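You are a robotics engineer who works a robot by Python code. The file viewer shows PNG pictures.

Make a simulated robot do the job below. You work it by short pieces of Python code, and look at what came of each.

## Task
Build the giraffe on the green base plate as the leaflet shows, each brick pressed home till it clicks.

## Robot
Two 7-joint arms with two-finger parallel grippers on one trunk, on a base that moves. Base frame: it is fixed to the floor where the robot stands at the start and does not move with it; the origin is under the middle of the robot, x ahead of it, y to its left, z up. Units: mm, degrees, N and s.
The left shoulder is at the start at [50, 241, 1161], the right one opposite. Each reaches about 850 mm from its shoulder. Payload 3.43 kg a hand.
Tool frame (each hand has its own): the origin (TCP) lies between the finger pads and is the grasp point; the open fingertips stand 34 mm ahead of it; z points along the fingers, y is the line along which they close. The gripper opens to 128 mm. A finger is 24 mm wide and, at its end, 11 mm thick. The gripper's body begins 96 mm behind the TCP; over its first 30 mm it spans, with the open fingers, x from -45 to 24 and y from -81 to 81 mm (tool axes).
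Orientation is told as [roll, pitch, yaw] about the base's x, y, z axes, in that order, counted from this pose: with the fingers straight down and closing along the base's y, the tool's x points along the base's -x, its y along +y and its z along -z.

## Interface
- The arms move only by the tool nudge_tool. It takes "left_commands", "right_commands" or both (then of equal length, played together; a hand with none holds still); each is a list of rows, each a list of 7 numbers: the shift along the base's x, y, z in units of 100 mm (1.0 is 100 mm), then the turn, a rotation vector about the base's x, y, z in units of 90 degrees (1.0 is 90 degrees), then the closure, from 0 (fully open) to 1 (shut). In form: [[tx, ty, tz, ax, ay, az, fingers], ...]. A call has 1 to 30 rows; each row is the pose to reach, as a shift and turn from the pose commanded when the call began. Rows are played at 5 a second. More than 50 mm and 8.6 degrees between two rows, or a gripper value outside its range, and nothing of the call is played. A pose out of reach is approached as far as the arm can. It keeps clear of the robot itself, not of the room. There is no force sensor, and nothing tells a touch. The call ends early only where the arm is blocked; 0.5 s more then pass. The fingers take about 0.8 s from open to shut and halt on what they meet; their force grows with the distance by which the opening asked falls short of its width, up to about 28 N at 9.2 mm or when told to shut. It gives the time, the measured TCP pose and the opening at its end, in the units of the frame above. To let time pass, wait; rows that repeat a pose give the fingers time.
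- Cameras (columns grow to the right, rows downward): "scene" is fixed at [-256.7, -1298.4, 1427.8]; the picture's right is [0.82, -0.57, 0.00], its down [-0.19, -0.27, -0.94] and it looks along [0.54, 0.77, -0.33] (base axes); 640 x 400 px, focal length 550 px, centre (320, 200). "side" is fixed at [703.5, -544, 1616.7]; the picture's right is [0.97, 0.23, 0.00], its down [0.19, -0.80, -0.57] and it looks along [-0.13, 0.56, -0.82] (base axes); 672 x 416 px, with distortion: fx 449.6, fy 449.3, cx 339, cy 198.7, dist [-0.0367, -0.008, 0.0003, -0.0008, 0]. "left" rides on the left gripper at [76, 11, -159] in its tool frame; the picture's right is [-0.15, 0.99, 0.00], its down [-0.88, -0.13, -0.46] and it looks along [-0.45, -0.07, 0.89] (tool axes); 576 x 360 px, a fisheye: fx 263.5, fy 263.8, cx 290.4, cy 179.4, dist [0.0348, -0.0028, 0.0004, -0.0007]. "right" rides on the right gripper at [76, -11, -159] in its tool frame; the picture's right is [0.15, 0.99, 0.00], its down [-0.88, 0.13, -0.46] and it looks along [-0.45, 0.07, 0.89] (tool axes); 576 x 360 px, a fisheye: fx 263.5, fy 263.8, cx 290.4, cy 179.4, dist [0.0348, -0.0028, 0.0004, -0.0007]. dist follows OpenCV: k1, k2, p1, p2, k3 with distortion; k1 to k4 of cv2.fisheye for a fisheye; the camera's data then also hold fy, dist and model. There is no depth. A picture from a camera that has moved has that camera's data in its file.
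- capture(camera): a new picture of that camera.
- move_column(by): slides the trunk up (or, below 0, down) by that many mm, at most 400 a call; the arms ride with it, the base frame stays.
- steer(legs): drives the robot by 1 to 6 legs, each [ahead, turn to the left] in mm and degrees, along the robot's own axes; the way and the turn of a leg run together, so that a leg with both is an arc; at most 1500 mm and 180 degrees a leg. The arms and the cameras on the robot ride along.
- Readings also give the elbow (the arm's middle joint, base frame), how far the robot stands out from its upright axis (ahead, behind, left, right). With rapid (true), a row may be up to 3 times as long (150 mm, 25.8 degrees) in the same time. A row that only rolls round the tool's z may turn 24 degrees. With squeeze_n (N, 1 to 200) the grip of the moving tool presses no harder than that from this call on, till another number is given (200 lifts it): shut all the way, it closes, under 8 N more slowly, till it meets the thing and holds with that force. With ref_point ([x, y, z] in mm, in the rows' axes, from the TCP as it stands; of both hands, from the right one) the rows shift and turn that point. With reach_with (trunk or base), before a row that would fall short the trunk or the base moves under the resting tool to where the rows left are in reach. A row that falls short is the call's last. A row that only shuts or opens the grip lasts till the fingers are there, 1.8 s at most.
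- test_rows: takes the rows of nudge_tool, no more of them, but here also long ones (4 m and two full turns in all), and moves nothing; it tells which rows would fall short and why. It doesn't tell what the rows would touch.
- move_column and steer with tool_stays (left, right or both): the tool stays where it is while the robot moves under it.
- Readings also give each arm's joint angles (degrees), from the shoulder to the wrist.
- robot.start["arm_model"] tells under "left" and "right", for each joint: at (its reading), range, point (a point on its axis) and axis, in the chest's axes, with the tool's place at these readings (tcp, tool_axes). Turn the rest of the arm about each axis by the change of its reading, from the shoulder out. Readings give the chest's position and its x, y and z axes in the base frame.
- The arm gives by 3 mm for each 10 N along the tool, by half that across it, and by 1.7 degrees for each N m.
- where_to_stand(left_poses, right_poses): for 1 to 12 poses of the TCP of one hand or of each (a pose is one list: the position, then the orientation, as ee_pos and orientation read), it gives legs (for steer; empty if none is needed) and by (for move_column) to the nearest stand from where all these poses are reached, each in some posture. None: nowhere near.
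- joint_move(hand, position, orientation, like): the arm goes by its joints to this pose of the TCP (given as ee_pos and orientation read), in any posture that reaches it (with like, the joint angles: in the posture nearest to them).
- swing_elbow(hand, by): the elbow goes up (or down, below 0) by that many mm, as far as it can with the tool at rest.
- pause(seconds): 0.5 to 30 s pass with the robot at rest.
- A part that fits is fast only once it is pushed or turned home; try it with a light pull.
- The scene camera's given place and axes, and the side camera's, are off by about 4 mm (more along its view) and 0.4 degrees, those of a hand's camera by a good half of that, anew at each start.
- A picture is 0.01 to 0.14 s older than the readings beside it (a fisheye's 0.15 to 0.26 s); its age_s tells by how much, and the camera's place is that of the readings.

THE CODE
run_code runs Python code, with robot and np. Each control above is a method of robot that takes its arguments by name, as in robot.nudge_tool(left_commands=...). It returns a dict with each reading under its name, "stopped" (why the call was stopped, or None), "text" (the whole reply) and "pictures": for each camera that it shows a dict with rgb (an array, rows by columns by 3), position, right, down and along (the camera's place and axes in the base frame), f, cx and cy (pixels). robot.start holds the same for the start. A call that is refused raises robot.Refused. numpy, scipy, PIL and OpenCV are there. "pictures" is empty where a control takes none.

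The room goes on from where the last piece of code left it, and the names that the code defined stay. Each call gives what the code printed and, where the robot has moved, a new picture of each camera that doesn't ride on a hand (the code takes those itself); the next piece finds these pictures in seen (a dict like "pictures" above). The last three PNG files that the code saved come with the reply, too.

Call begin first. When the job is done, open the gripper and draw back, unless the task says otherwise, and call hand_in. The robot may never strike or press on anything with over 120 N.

Request:
begin()

```text
The code runs in /workdir/runs/start0.
time: 0.0
left_ee_pos: [459.0, 143.8, 1001.2]
left_orientation: [-0.1, 0.0, 0.0]
left_grip_width: 128.1
left_joint angles: [139.7, 15.9, -145.5, 99.0, 140.7, -58.3, 43.1]
left_elbow: [259.7, 312.9, 1381.2]
right_ee_pos: [403.4, -176.4, 1051.7]
right_orientation: [0.0, 0.0, 0.0]
right_grip_width: 128.1
right_joint angles: [90.6, 41.2, -66.5, 110.3, -80.7, 112.2, -108.9]
right_elbow: [293.7, -430.4, 1173.0]
trunk travel left (down, up): [-333.0, 68.0]
robot x, y, heading: [-2.1, 0.4, 0.1]
stands out: [508.0, 280.0, 382.0, 500.0]
chest position: [-0.2, 0.7, 1160.5]
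chest axes: [[1.0, 0.0, 0.0], [0.0, 1.0, 0.0], [0.0, 0.0, 1.0]]
at 0 s; pictures: scene, side
```

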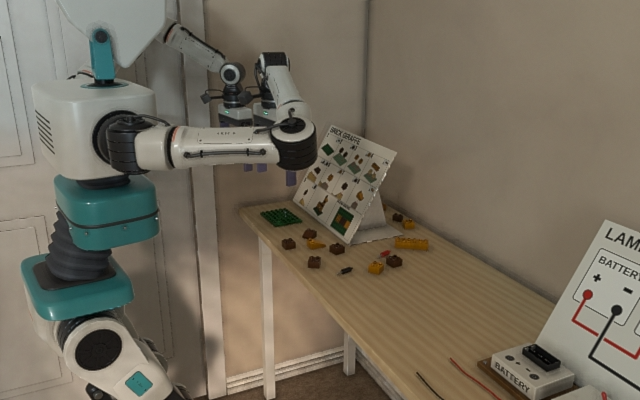

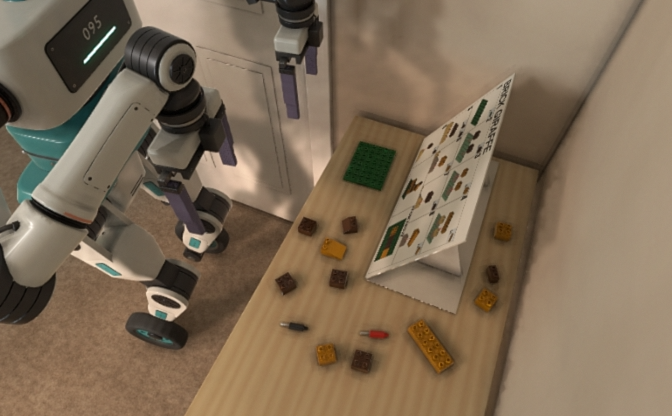

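```python
import numpy as np, cv2, json
from PIL import Image
print({k:v for k,v in robot.start.items() if k not in('pictures','text')})
def save(name,rgb,s=2):
    im=Image.fromarray(rgb); im=im.resize((int(im.width*s),int(im.height*s)),Image.LANCZOS); im.save(name)
L=robot.capture(camera='left'); R=robot.capture(camera='right')
print(L['text'])
for k,v in L['pictures']['left'].items():
    if k!='rgb': print(k,v)
save('l.png',L['pictures']['left']['rgb']); save('r.png',R['pictures']['right']['rgb'])
save('side.png',robot.start['pictures']['side']['rgb'],2.5)
```

```text
{'stopped': None, 'time': 0.0, 'left_ee_pos': [459.0, 143.8, 1001.2], 'left_orientation': [-0.1, 0.0, 0.0], 'left_grip_width': 128.1, 'left_joint angles': [139.7, 15.9, -145.5, 99.0, 140.7, -58.3, 43.1], 'left_elbow': [259.7, 312.9, 1381.2], 'right_ee_pos': [403.4, -176.4, 1051.7], 'right_orientation': [0.0, 0.0, 0.0], 'right_grip_width': 128.1, 'right_joint angles': [90.6, 41.2, -66.5, 110.3, -80.7, 112.2, -108.9], 'right_elbow': [293.7, -430.4, 1173.0], 'trunk travel left (down, up)': [-333.0, 68.0], 'robot x, y, heading': [-2.1, 0.4, 0.1], 'stands out': [508.0, 280.0, 382.0, 500.0], 'chest position': [-0.2, 0.7, 1160.5], 'chest axes': [[1.0, 0.0, 0.0], [0.0, 1.0, 0.0], [0.0, 0.0, 1.0]], 'arm_model': {'left': {'at': [139.65, 15.89, -145.47, 99.04, 140.71, -58.32, 43.09], 'range': [[-66.0, 170.0], [-23.0, 147.0], [-147.0, 147.0], [2.0, 144.0], [-164.0, 164.0], [-115.0, 115.0], [-172.0, 172.0]], 'point': [[50.0, 176.8, 0.0], [50.0, 241.2, 0.0], [107.9, 266.6, 68.2], [257.6, 315.1, 218.9], [331.8, 263.0, 181.7], [458.6, 144.4, 74.6], [458.6, 144.4, 19.6]], 'axis': [[0.0, -1.0, 0.0], [-0.7621, 0.0, 0.6474], [-0.6227, -0.2738, -0.733], [0.286, 0.7924, -0.5388], [-0.6214, 0.5814, 0.5252], [-0.6832, -0.7302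, -0.0001], [-0.0001, 0.0, 1.0]], 'slides': [False, False, False, False, False, False, False], 'tcp': [458.6, 144.4, -161.4], 'tool_axes': [[-1.0, 0.0001, -0.0001], [0.0001, 1.0, 0.0], [0.0001, 0.0, -1.0]]}, 'right': {'at': [90.65, 41.21, -66.46, 110.34, -80.7, 112.19, -108.9], 'range': [[-66.0, 170.0], [-23.0, 147.0], [-147.0, 147.0], [2.0, 144.0], [-164.0, 164.0], [-115.0, 115.0], [-172.0, 172.0]], 'point': [[50.0, -176.7, 0.0], [50.0, -241.1, 0.0], [120.0, -302.4, 0.8], [295.2, -431.6, 10.8], [342.3, -355.1, 50.0], [403.6, -176.4, 127.1], [403.6, -176.4, 72.1]], 'axis': [[0.0, -1.0, 0.0], [0.0113, 0.0, -0.9999], [0.7523, -0.6588, 0.0085], [-0.2735, -0.3005, 0.9137], [0.3006, 0.8757, 0.3779], [-0.9459, 0.3245, 0.0005], [-0.0004, 0.0003, -1.0]], 'slides': [False, False, False, False, False, False, False], 'tcp': [403.5, -176.4, -108.9], 'tool_axes': [[-1.0, 0.0005, 0.0004], [0.0005, 1.0, 0.0003], [-0.0004, 0.0003, -1.0]]}}}
taken
position [ 381.8  155.3 1159.3]
right [ 1.462e-01  9.892e-01 -8.000e-04]
down [ 0.8807 -0.1298  0.4556]
along [ 0.4506 -0.0674 -0.8902]
f 263.5
cx 290.4
cy 179.4
fy 263.8
dist [ 0.0348 -0.0028  0.0004 -0.0007]
model fisheye
age_s 0.196
at 0 s; pictures: l.png, r.png, side.png
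```

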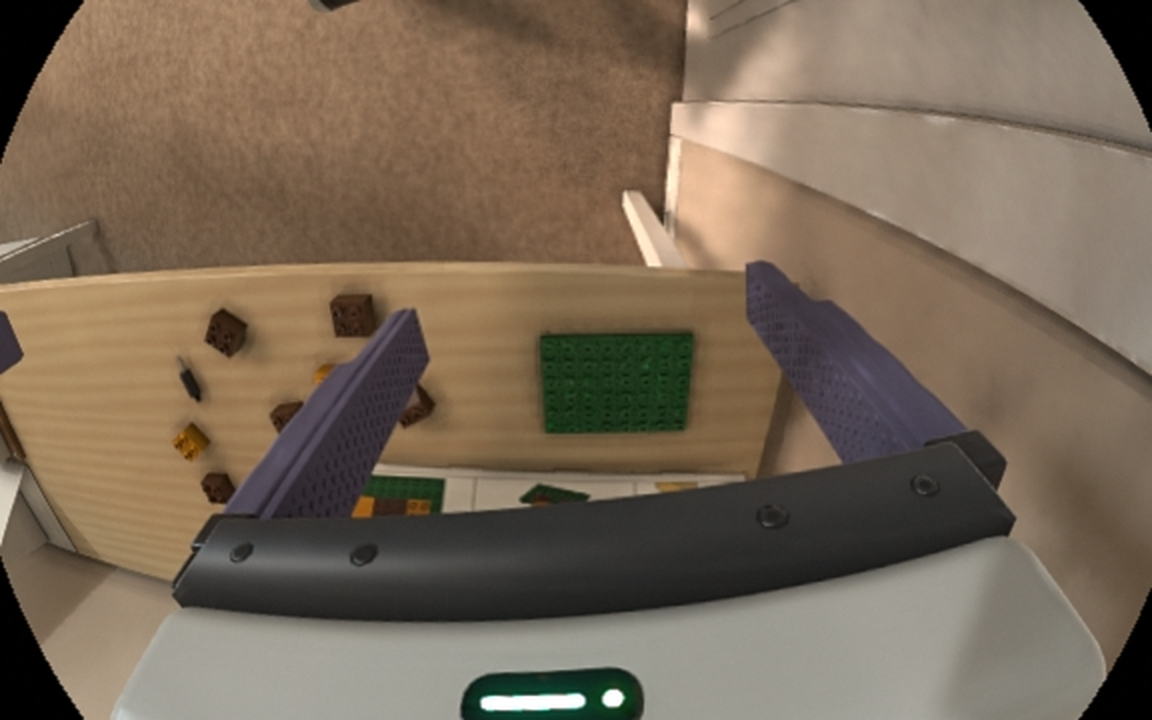

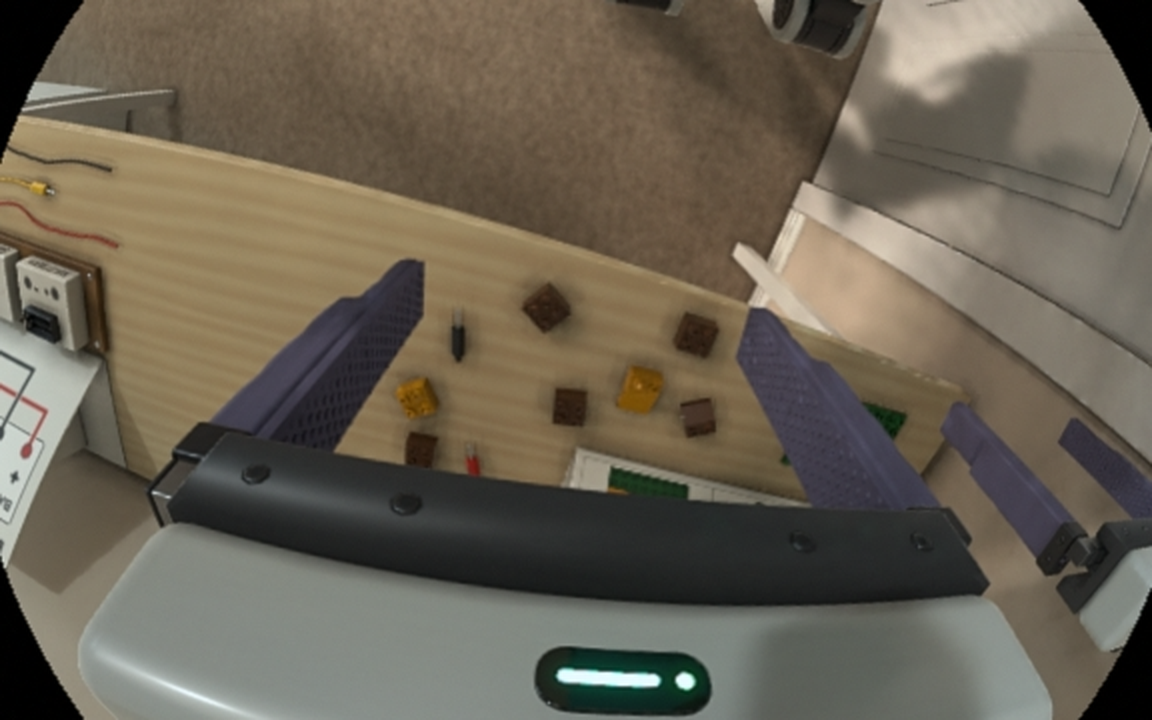

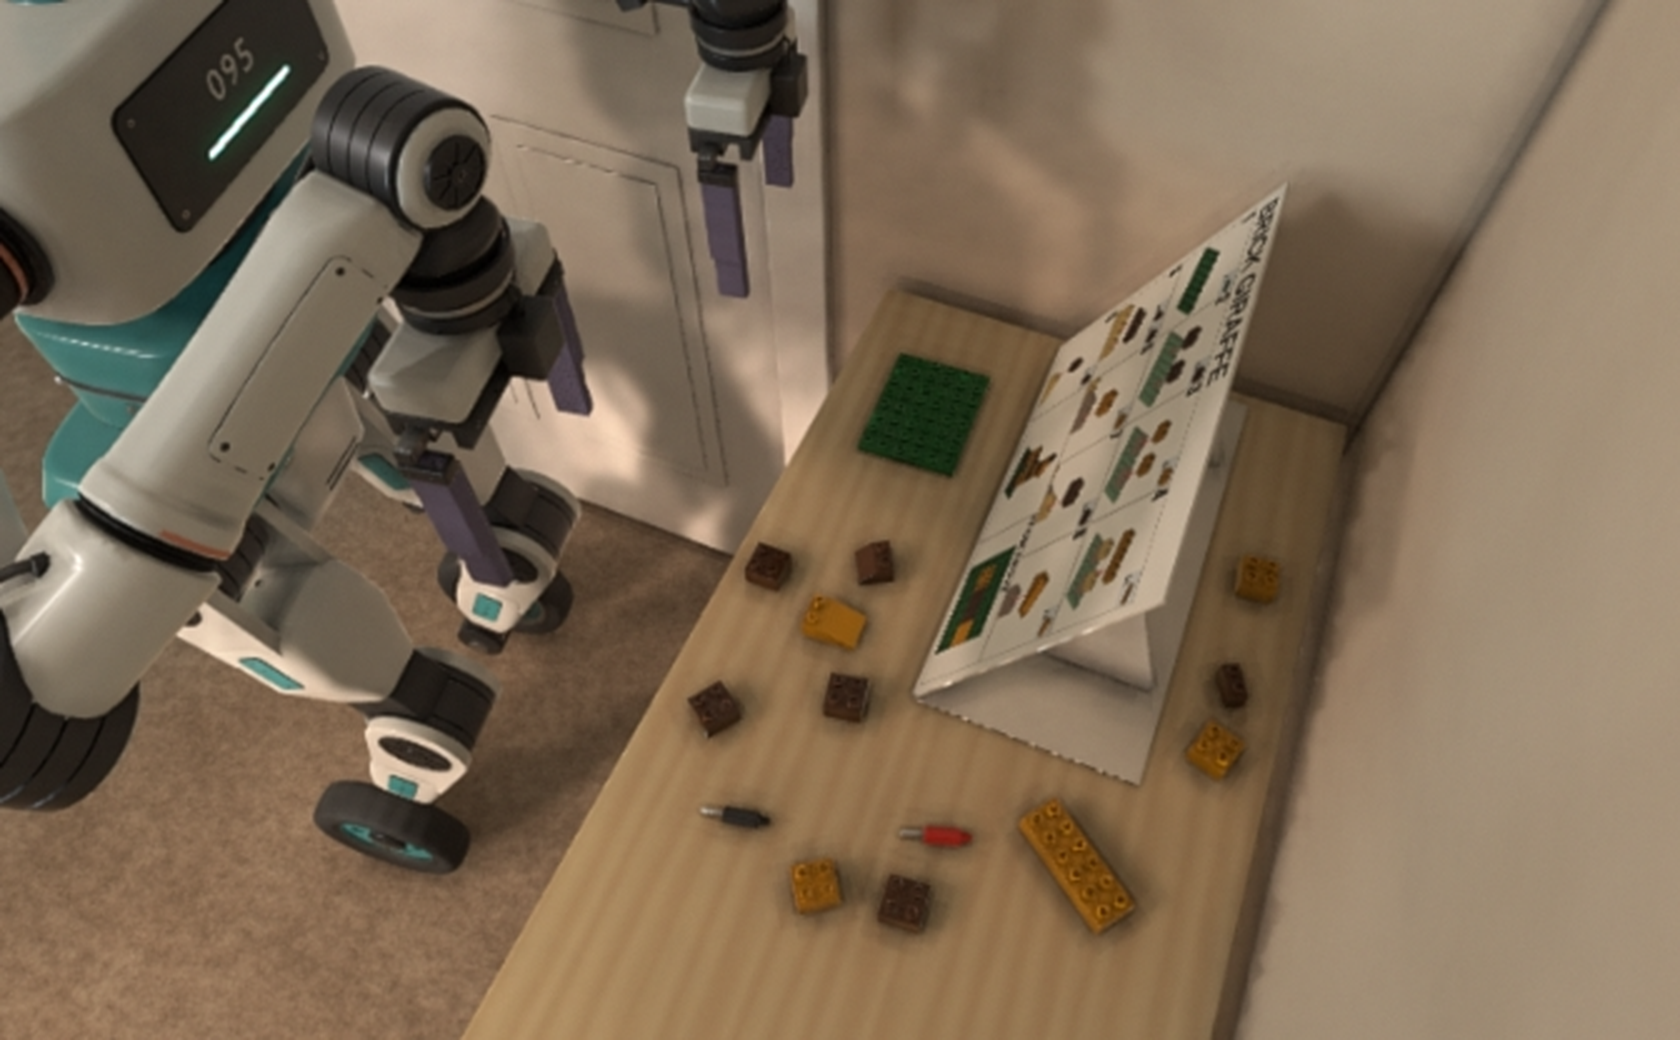

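```python
from scipy.spatial.transform import Rotation as Rot
def camR(p): return np.array([p['right'],p['down'],p['along']],float).T
def K_(p): return np.array([[p['f'],0,p['cx']],[0,p.get('fy',p['f']),p['cy']],[0,0,1]],float)
def proj(p,X):
    X=np.atleast_2d(np.array(X,float)); Xc=(X-np.array(p['position']))@camR(p)
    if p.get('model')=='fisheye':
        r=np.hypot(Xc[:,0],Xc[:,1]); th=np.arctan2(r,Xc[:,2]); k=p['dist']
        td=th*(1+k[0]*th**2+k[1]*th**4+k[2]*th**6+k[3]*th**8); s=td/np.maximum(r,1e-9)
        return np.stack([p['f']*Xc[:,0]*s+p['cx'],p['fy']*Xc[:,1]*s+p['cy']],1)
    d=np.array(p['dist'],float) if p.get('dist') is not None else np.zeros(5)
    return cv2.projectPoints(Xc.reshape(-1,1,3),np.zeros(3),np.zeros(3),K_(p),d)[0].reshape(-1,2)
def ray(p,uv):
    uv=np.atleast_2d(np.array(uv,float))
    if p.get('model')=='fisheye':
        x=(uv[:,0]-p['cx'])/p['f']; y=(uv[:,1]-p['cy'])/p['fy']; td=np.hypot(x,y); th=td.copy(); k=p['dist']
        for i in range(20): th=td/(1+k[0]*th**2+k[1]*th**4+k[2]*th**6+k[3]*th**8)
        s=np.sin(th)/np.maximum(td,1e-9); d=np.stack([x*s,y*s,np.cos(th)],1)
    else:
        dd=np.array(p['dist'],float) if p.get('dist') is not None else np.zeros(5)
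        n=cv2.undistortPoints(uv.reshape(-1,1,2),K_(p),dd).reshape(-1,2); d=np.c_[n,np.ones(len(n))]; d/=np.linalg.norm(d,axis=1)[:,None]
    return d@camR(p).T
def onz(p,uv,z):
    d=ray(p,uv); o=np.array(p['position'],float); return o+d*((z-o[2])/d[:,2])[:,None]
def tri(obs):
    A=np.zeros((3,3)); b=np.zeros(3)
    for p,uv in obs:
        d=ray(p,uv)[0]; M=np.eye(3)-np.outer(d,d); A+=M; b+=M@np.array(p['position'],float)
    X=np.linalg.solve(A,b); return X,[np.round(proj(p,X)[0]-uv,1) for p,uv in obs]
S=robot.start['pictures']; side=S['side']; scene=S['scene']; pl=L['pictures']['left']; pr=R['pictures']['right']
print({k:v for k,v in side.items() if k!='rgb'}); print({k:v for k,v in scene.items() if k!='rgb'})
def h(uv,s): return (np.array(uv,float)+0.5)/s-0.5
for a,b in [((541,336),(858,445)),((694,333),(903,353)),((689,430),(990,376)),((545,433),(952,476))]:
    print(tri([(pl,h(a,2)),(side,h(b,2.5))]))
print('leaflet',tri([(pr,h((577,448),2)),(side,h((915,692),2.5)),(scene,(349,244))]))
print(tri([(side,h((1287,183),2.5)),(scene,(331,125))]))
print(tri([(side,h((1162,604),2.5)),(scene,(397,153))]))
print(tri([(side,h((1060,343),2.5)),(scene,(293,199))]))
save('scene.png',scene['rgb'][100:300,220:460],6)
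```

```text
{'position': array([ 703.5, -544. , 1616.7]), 'right': array([0.9727, 0.2322, 0.    ]), 'down': array([ 0.1901, -0.7964, -0.574 ]), 'along': array([-0.1333,  0.5584, -0.8188]), 'f': 449.6, 'cx': 339.0, 'cy': 198.7, 'fy': 449.3, 'dist': array([-0.0367, -0.008 ,  0.0003, -0.0008,  0.    ]), 'model': 'radial', 'age_s': 0.127}
{'position': array([ -256.7, -1298.4,  1427.8]), 'right': array([ 0.8192, -0.5736,  0.    ]), 'down': array([-0.1917, -0.2738, -0.9425]), 'along': array([ 0.5406,  0.772 , -0.3342]), 'f': 549.5, 'cx': 320.0, 'cy': 200.0, 'age_s': 0.126}
(array([557.70782608,  97.01299869, 764.6866413 ]), [array([1. , 1.2]), array([-1. ,  0.5])])
(array([574.96866464, 224.28732357, 762.01729276]), [array([1.3, 1.3]), array([-1. ,  0.7])])
(array([668.18515834, 213.21185551, 765.7254496 ]), [array([0.3, 0.3]), array([-0.2,  0.2])])
(array([652.82463988,  82.36352002, 764.69070812]), [array([0.5, 0.6]), array([-0.5,  0.3])])
leaflet (array([ 660.66986321, -141.68470192,  766.5470803 ]), [array([0.9, 1.1]), array([-1.6, -0.6]), array([1. , 0.6])])
(array([ 878.50777809,  248.94127287, 1026.15207494]), [array([-0.9, -1.9]), array([1. , 0.7])])
(array([ 807.85429854, -170.24068406, 1025.71159759]), [array([-1.2, -2.1]), array([1.2, 0.4])])
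(array([728.93786801, 272.17054547, 772.89770818]), [array([-0.7, -1.2]), array([0.9, 0.5])])
at 0 s; pictures: scene.png
```

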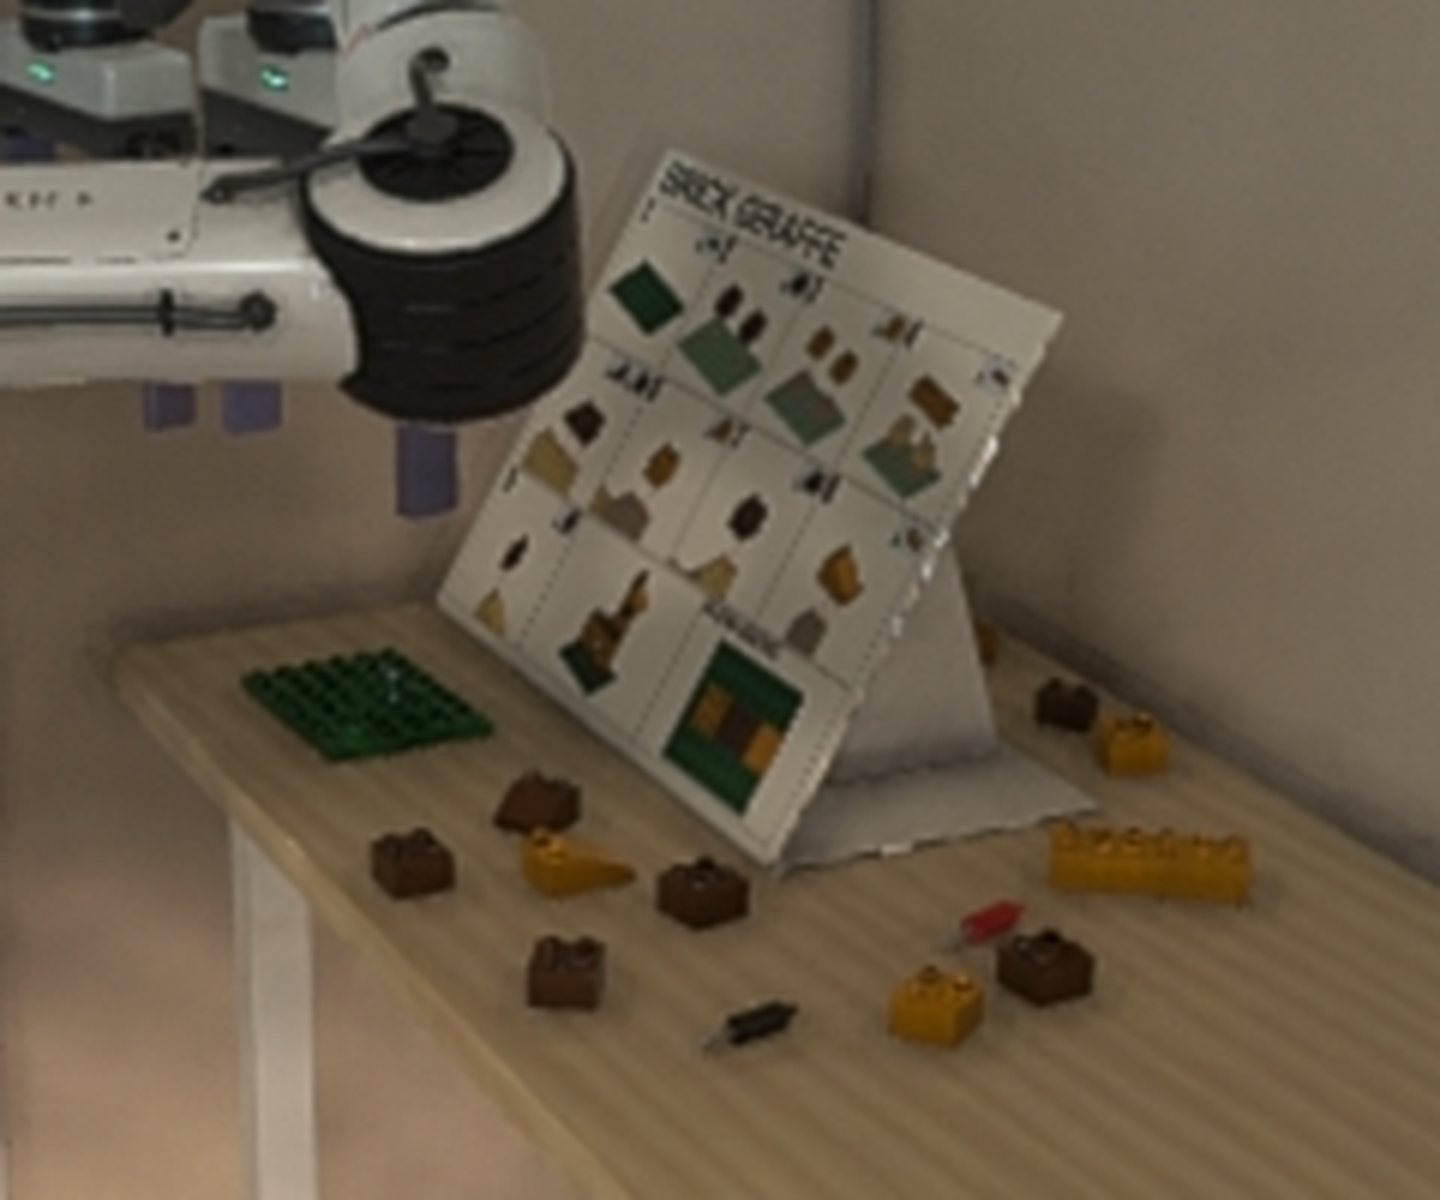

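```python
np.set_printoptions(precision=1,suppress=True)
print('table corners',onz(side,h([(897,290),(1345,425),(465,1038),(1215,1038)],2.5),760))
print('tablefront left cam',onz(pl,h([(100,275),(400,262),(700,270)],2),760))
print('wall floor', onz(pl,h([(665,240),(672,135),(688,20),(686,98)],2),0))
print('wall floor r', onz(pr,h([(750,300),(795,210),(870,10)],2),0))
print('wall floor side', onz(side,h([(560,497),(730,555)],2.5),0))
print('leg', onz(pl,h([(630,195)],2),0), onz(pr,h([(738,247)],2),0))
for n,uv in dict(b1=(768,563),bslope=(875,560),yslope=(835,620),b2=(846,693),b3=(714,705),y1=(816,882),b4=(905,898),y26=(1077,862),y2=(1215,745),b12=(1232,682),y3=(1257,575),black=(740,817),red=(940,835),stand=(1140,783),stand2=(1245,405)).items():
    print(n,onz(side,h(uv,2.5),778 if n[0] in 'by' else 762))
R0=np.diag([-1.,1,-1])
def Rof(o): return Rot.from_euler('xyz',o,degrees=True).as_matrix()@R0
def oof(R): return Rot.from_matrix(R@R0.T).as_euler('xyz',degrees=True)
```

```text
table corners [[ 551.8  316.6  760. ]
 [1019.3  238.6  760. ]
 [ 410.  -473.9  760. ]
 [ 923.  -351.6  760. ]]
tablefront left cam [[ 412.2 -359.7  760. ]
 [ 474.8   -7.6  760. ]
 [ 518.4  230.8  760. ]]
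wall floor [[696.8 299.    0. ]
 [463.9 338.4   0. ]
 [218.9 402.3   0. ]
 [386.9 377.6   0. ]]
wall floor r [[713.3 299.7   0. ]
 [466.6 353.7   0. ]
 [-59.9 434.6   0. ]]
wall floor side [[-53.6 441.8   0. ]
 [272.9 396.    0. ]]
leg [[584.5 232.2   0. ]] [[585.1 233.    0. ]]
b1 [[514.9 -56.5 778. ]]
bslope [[605.3 -31.7 778. ]]
yslope [[585.5 -97.9 778. ]]
b2 [[ 610.3 -161.4  778. ]]
b3 [[ 509.1 -196.5  778. ]]
y1 [[ 624.3 -314.5  778. ]]
b4 [[ 690.6 -310.7  778. ]]
y26 [[ 810.2 -255.5  778. ]]
y2 [[ 906.  -137.9  778. ]]
b12 [[916.8 -78.9 778. ]]
y3 [[933.8  30.5 778. ]]
black [[ 555.9 -280.4  778. ]]
red [[ 706.8 -253.3  762. ]]
stand [[ 853.3 -176.1  762. ]]
stand2 [[921.1 239.3 762. ]]
at 0 s; pictures: none, as the robot has not moved
```

```python
st={}
def upd(r):
    st.update({k:v for k,v in r.items() if k not in('pictures','text')}); return r
def show(hands=('left','right')):
    for hd in hands: print(hd,st[hd+'_ee_pos'],st[hd+'_orientation'],'w',st[hd+'_grip_width'],'elb',st[hd+'_elbow'],'q',st[hd+'_joint angles'])
    print('base',st['robot x, y, heading'],'out',st['stands out'],'chest',st['chest position'],'stopped',st['stopped'],'t',st['time'])
r=upd(robot.steer(legs=[[0,-9.5]])); print(r['text'])
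```

```text
time: 1.3
left_ee_pos: [477.3, 65.8, 1000.0]
left_orientation: [0.0, 0.0, -9.6]
left_grip_width: 128.1
left_joint angles: [139.6, 15.9, -145.4, 99.1, 140.7, -58.3, 43.2]
left_elbow: [306.2, 267.2, 1377.3]
right_ee_pos: [368.8, -240.1, 1053.2]
right_orientation: [0.0, 0.0, -9.6]
right_grip_width: 128.1
right_joint angles: [90.6, 41.2, -66.4, 110.3, -80.7, 112.2, -108.9]
right_elbow: [217.4, -476.3, 1175.2]
trunk travel left (down, up): [-333.0, 68.0]
robot x, y, heading: [-1.2, 0.4, -9.7]
stands out: [508.0, 280.0, 382.0, 500.0]
chest position: [-0.2, 0.7, 1160.5]
chest axes: [[0.9861, -0.1664, 0.0], [0.1664, 0.9861, 0.0], [0.0, 0.0, 1.0]]
at 1 s; pictures: scene, side
```

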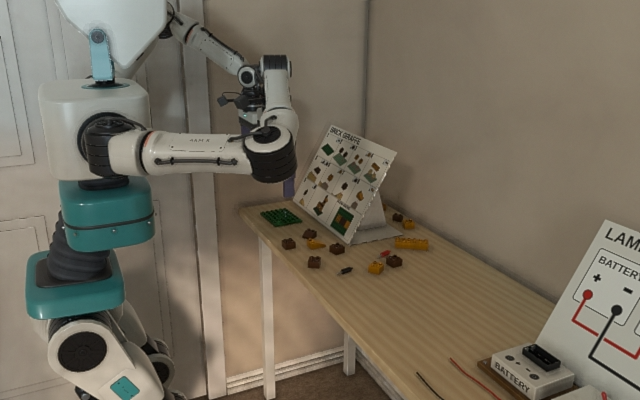

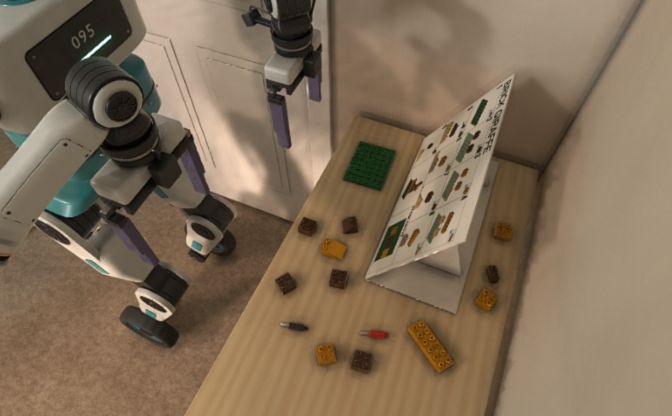

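```python
TH=-9.5
U=np.array([np.cos(np.radians(TH)),np.sin(np.radians(TH)),0]); V=np.array([-U[1],U[0],0]); Z=np.array([0,0,1.])
def T(X): X=np.array(X,float); return np.stack([X@U,X@V,X@Z],-1)
def B(t): t=np.array(t,float); return t[...,0:1]*U+t[...,1:2]*V+t[...,2:3]*Z
grip={'left':0.,'right':0.}
cmd={}
def resync(hd): cmd[hd]=(np.array(st[hd+'_ee_pos'],float),Rof(st[hd+'_orientation']))
resync('left'); resync('right')
def mkrows(hd,p,R,g=None,step=40,astep=7.5,n=None,hold=0):
    p0,R0_=cmd[hd]; d=np.array(p,float)-p0; rv=Rot.from_matrix(R@R0_.T).as_rotvec(degrees=True)
    if g is None: g=grip[hd]
    if n is None: n=max(1,int(np.ceil(np.linalg.norm(d)/step)),int(np.ceil(np.linalg.norm(rv)/astep)))
    rows=[[*(d*(i/n)/100),*(rv*(i/n)/90),g] for i in range(1,n+1)]
    rows+= [rows[-1]]*hold
    return [[float(x) for x in r_] for r_ in rows]
def go(hd,p=None,R=None,g=None,step=40,astep=7.5,n=None,hold=0,quiet=False,**kw):
    if p is None: p=cmd[hd][0]
    if R is None: R=cmd[hd][1]
    R=np.array(R,float)
    if R.shape==(3,): R=Rof(R)
    p=np.array(p,float)
    rows=mkrows(hd,p,R,g,step,astep,n,hold)
    assert len(rows)<=30,len(rows)
    r=upd(robot.nudge_tool(**{hd+'_commands':rows},**kw))
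    if g is not None: grip[hd]=g
    cmd[hd]=(p,R)
    e=np.array(st[hd+'_ee_pos'])-p; ea=Rot.from_matrix(Rof(st[hd+'_orientation'])@R.T).as_rotvec(degrees=True)
    if r['stopped']: print('STOPPED',r['stopped']); print(r['text'])
    if not quiet: print(hd,'T',T(st[hd+'_ee_pos']),'o',st[hd+'_orientation'],'err',e,ea,'w',st[hd+'_grip_width'],'elbT',T(st[hd+'_elbow']),'q',st[hd+'_joint angles'])
    return r
def test(hd,p,R):
    R=np.array(R,float)
    if R.shape==(3,): R=Rof(R)
    r=robot.test_rows(**{hd+'_commands':mkrows(hd,p,R)[:30]}); print(r['text']); return r
def cap(c):
    r=robot.capture(camera=c); return r['pictures'][c]
print(T(st['left_ee_pos']),T(st['left_elbow']))
test('left',B([560,170,1040]),[0,-45,TH])
```

```text
[ 459.9  143.7 1000. ] [ 257.9  314.1 1377.3]
every row is in reach
at 1 s; pictures: scene, side
```

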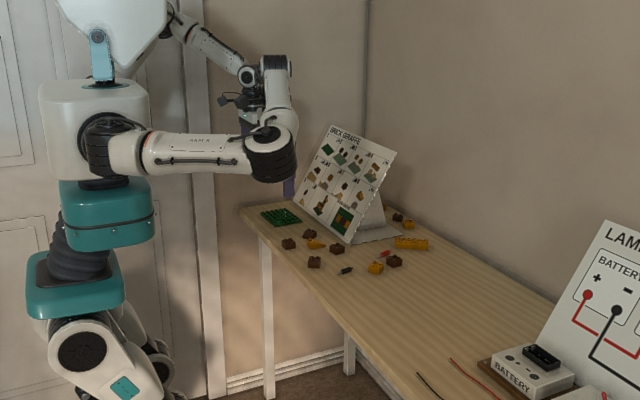

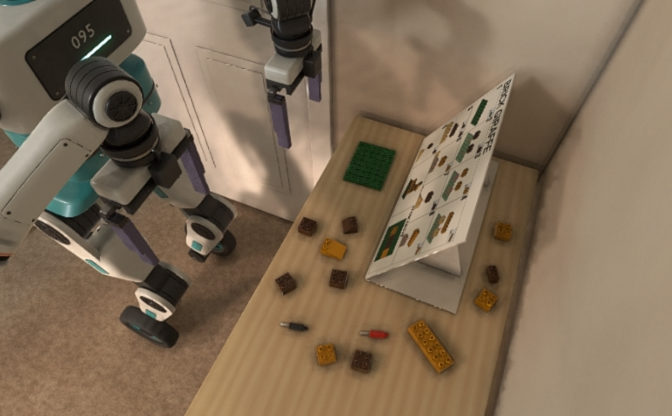

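```python
print(T([[660.7,-141.7,766],[728.9,272.2,772],[807.9,-170.2,1026],[878.5,248.9,1026]]))
p0=T(cmd['left'][0]); p1=np.array([620,140,1000.])
for f in np.linspace(0,1,7)[1:]:
    go('left',B(p0+(p1-p0)*f),[0,-45*f,TH])
    print(st['stands out'])
    if T(st['left_elbow'])[1]>325: print('elbow!'); break
p=cap('left'); save('l.png',p['rgb'][::-1,::-1].copy(),2.5)
```

```text
[[ 675.   -30.7  766. ]
 [ 674.   388.8  772. ]
 [ 824.9  -34.5 1026. ]
 [ 825.4  390.5 1026. ]]
left T [483.9 143.4 999.4] o [-0.1, -7.4, -9.6] err [-2.6  0.8 -0.6] [-0.1  0.1 -0.1] w 128.1 elbT [ 263.7  329.7 1371.9] q [138.1, 18.7, -142.2, 100.2, 129.8, -54.9, 50.1]
[517.0, 280.0, 397.0, 500.0]
elbow!
at 2 s; pictures: scene, side, l.png
```

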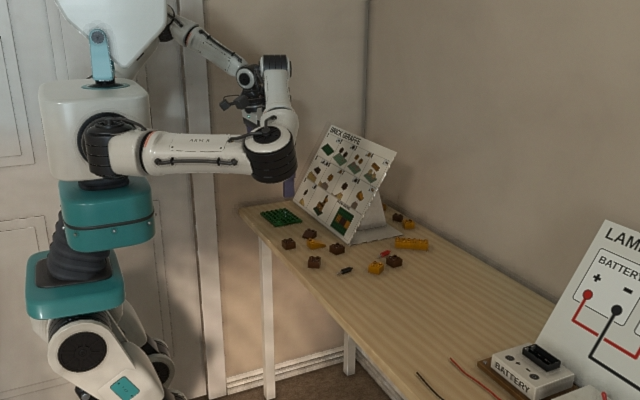

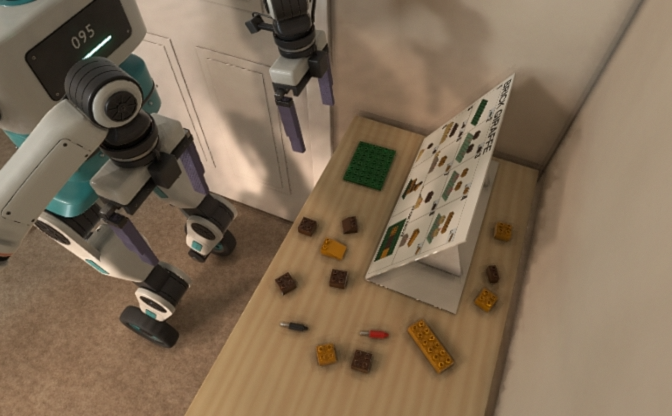

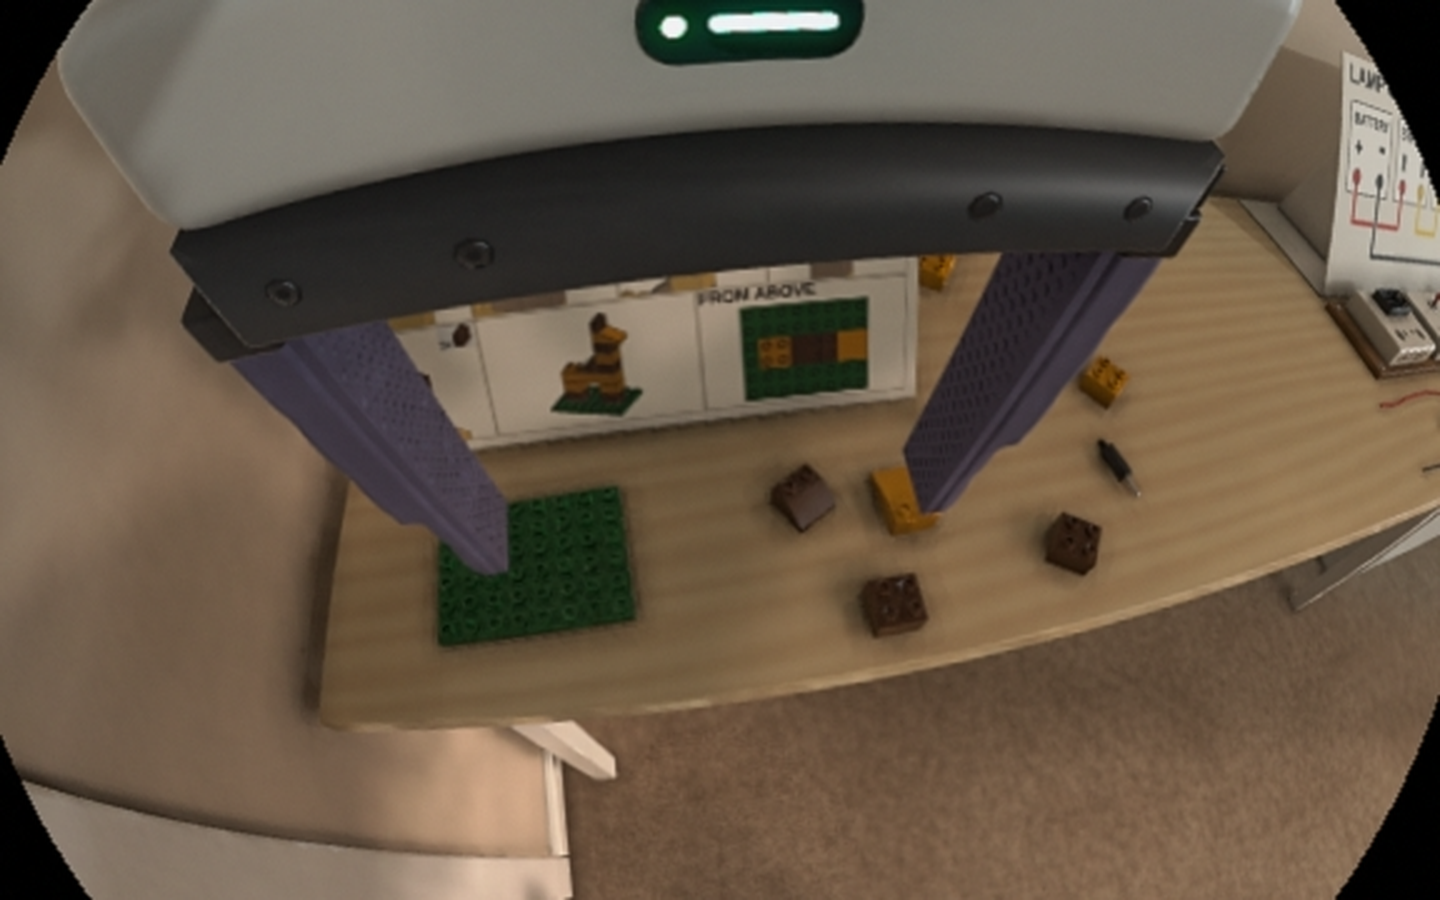

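```python
go('left',B([460,143,1000]),[0,0,TH])
print(st['stands out'])
print('wheels start',onz(side,[(157,332),(208,240)],80))
a=cap('scene'); b=cap('side')
save('a.png',a['rgb'][:,:320],3); save('b.png',b['rgb'][:,:340],3)
```

```text
left T [ 459.   142.2 1000.3] o [0.1, 0.2, -9.4] err [-1.1 -0.6  0.3] [0.1 0.2 0.1] w 128.1 elbT [ 270.2  350.2 1350.4] q [133.1, 22.9, -134.8, 98.8, 129.0, -65.6, 50.9]
[507.0, 280.0, 419.0, 500.0]
wheels start [[ -31.1 -194.7   80. ]
 [  -1.6  191.4   80. ]]
at 3 s; pictures: scene, side, a.png, b.png
```

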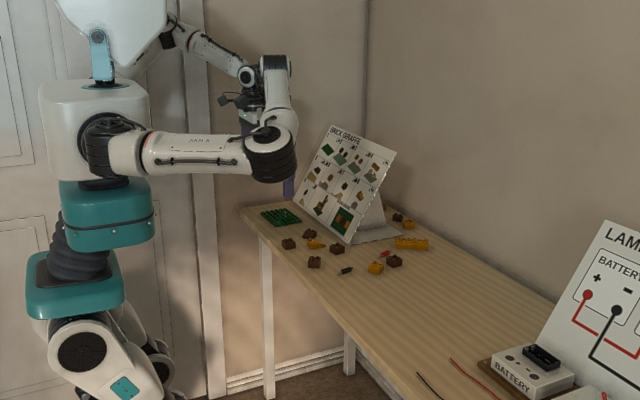

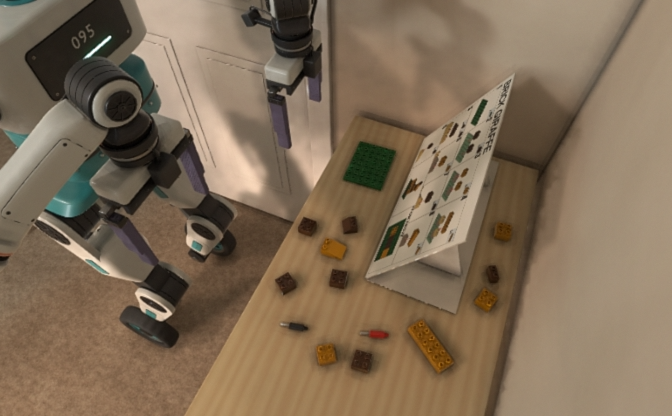

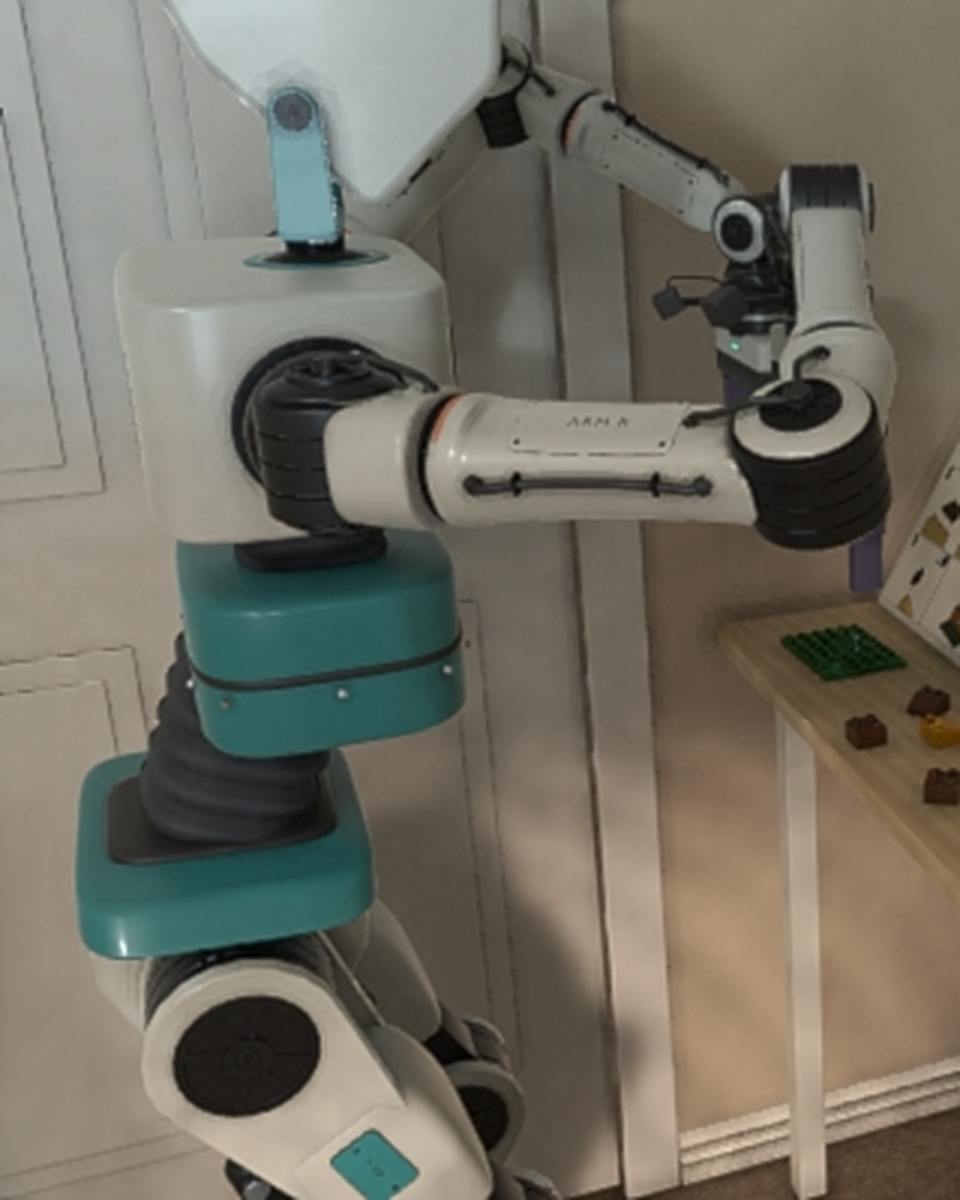

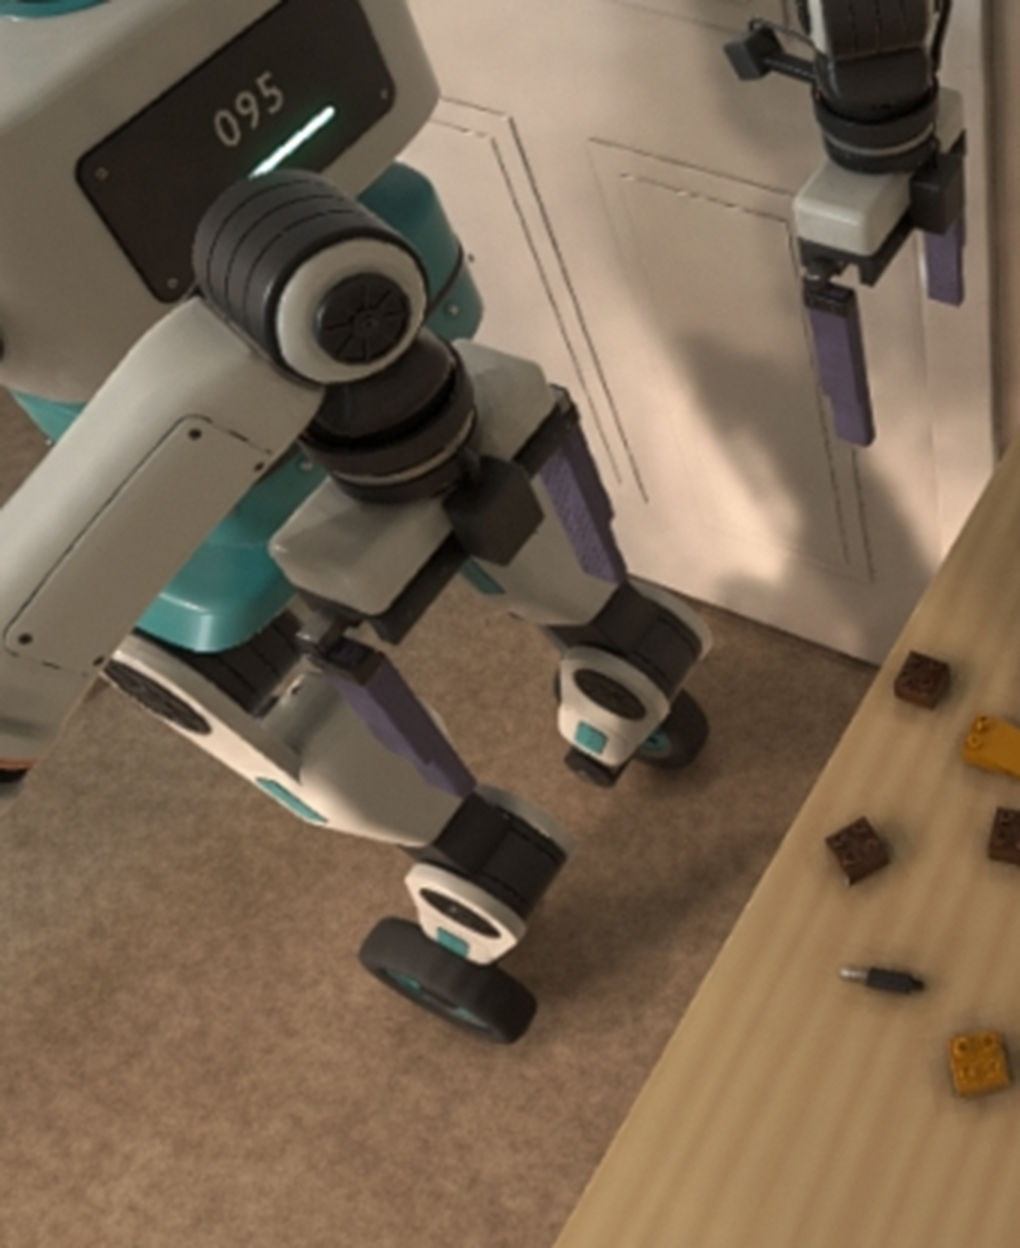

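```python
r=upd(robot.steer(legs=[[0,-65],[255,0],[0,65]])); show(); resync('left'); resync('right')
def baseT(): 
    b=st['robot x, y, heading']; return T([b[0],b[1],0])[:2], b[2]-TH
print(baseT())
```

```text
left [546.3, -171.7, 999.7] [-0.1, -0.1, -9.0] w 128.1 elb [394.3, 59.9, 1350.0] q [133.1, 23.3, -134.7, 99.1, 128.8, -65.2, 51.1]
right [441.9, -479.9, 1052.8] [-0.1, 0.0, -9.1] w 128.1 elb [294.0, -716.8, 1170.5] q [90.7, 41.2, -66.4, 110.3, -80.6, 112.3, -108.8]
base [70.8, -241.2, -8.8] out [506.0, 280.0, 421.0, 500.0] chest [70.4, -242.4, 1160.8] stopped None t 10.5
(array([ 109.6, -226.2]), 0.6999999999999993)
at 11 s; pictures: scene, side
```

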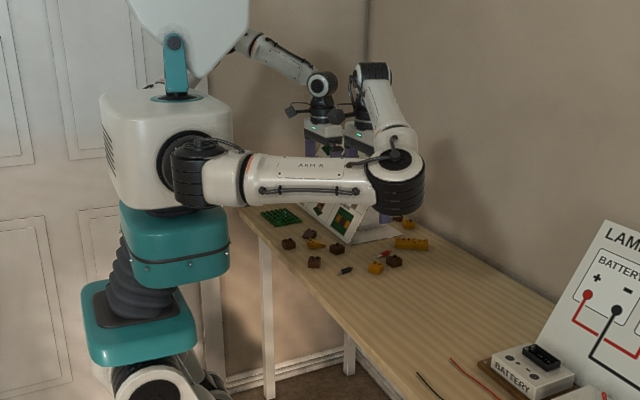

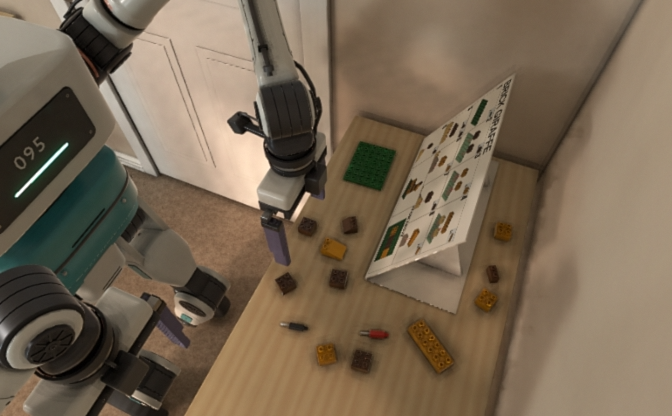

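```python
go('left',B([660,170,1010]),[0,-50,TH])
def rect(p,O,ex,ey,w,h_,s):
    xs,ys=np.meshgrid((np.arange(int(w*s))+.5)/s,(np.arange(int(h_*s))+.5)/s)
    X=O+xs.reshape(-1,1)*ex+ys.reshape(-1,1)*ey
    uv=proj(p,X).astype(np.float32).reshape(xs.shape+(2,))
    return cv2.remap(p['rgb'],uv[...,0],uv[...,1],cv2.INTER_CUBIC)
LO=B([825,392,1026]); Lx=-V; Ly=B([-0.5,0,-0.866])
p=cap('left'); leaf=[p]
save('l.png',p['rgb'][::-1,::-1].copy(),2)
Image.fromarray(rect(p,LO,Lx,Ly,425,305,3.5)).save('rect.png')
```

```text
left T [ 658.1  169.6 1011. ] o [0.2, -49.8, -9.6] err [-1.9 -0.   1. ] [0.2 0.2 0.1] w 128.1 elbT [ 217.7  321.4 1187. ] q [121.5, 80.5, -123.9, 116.2, 57.5, -46.6, 49.4]
at 12 s; pictures: scene, side, l.png, rect.png
```

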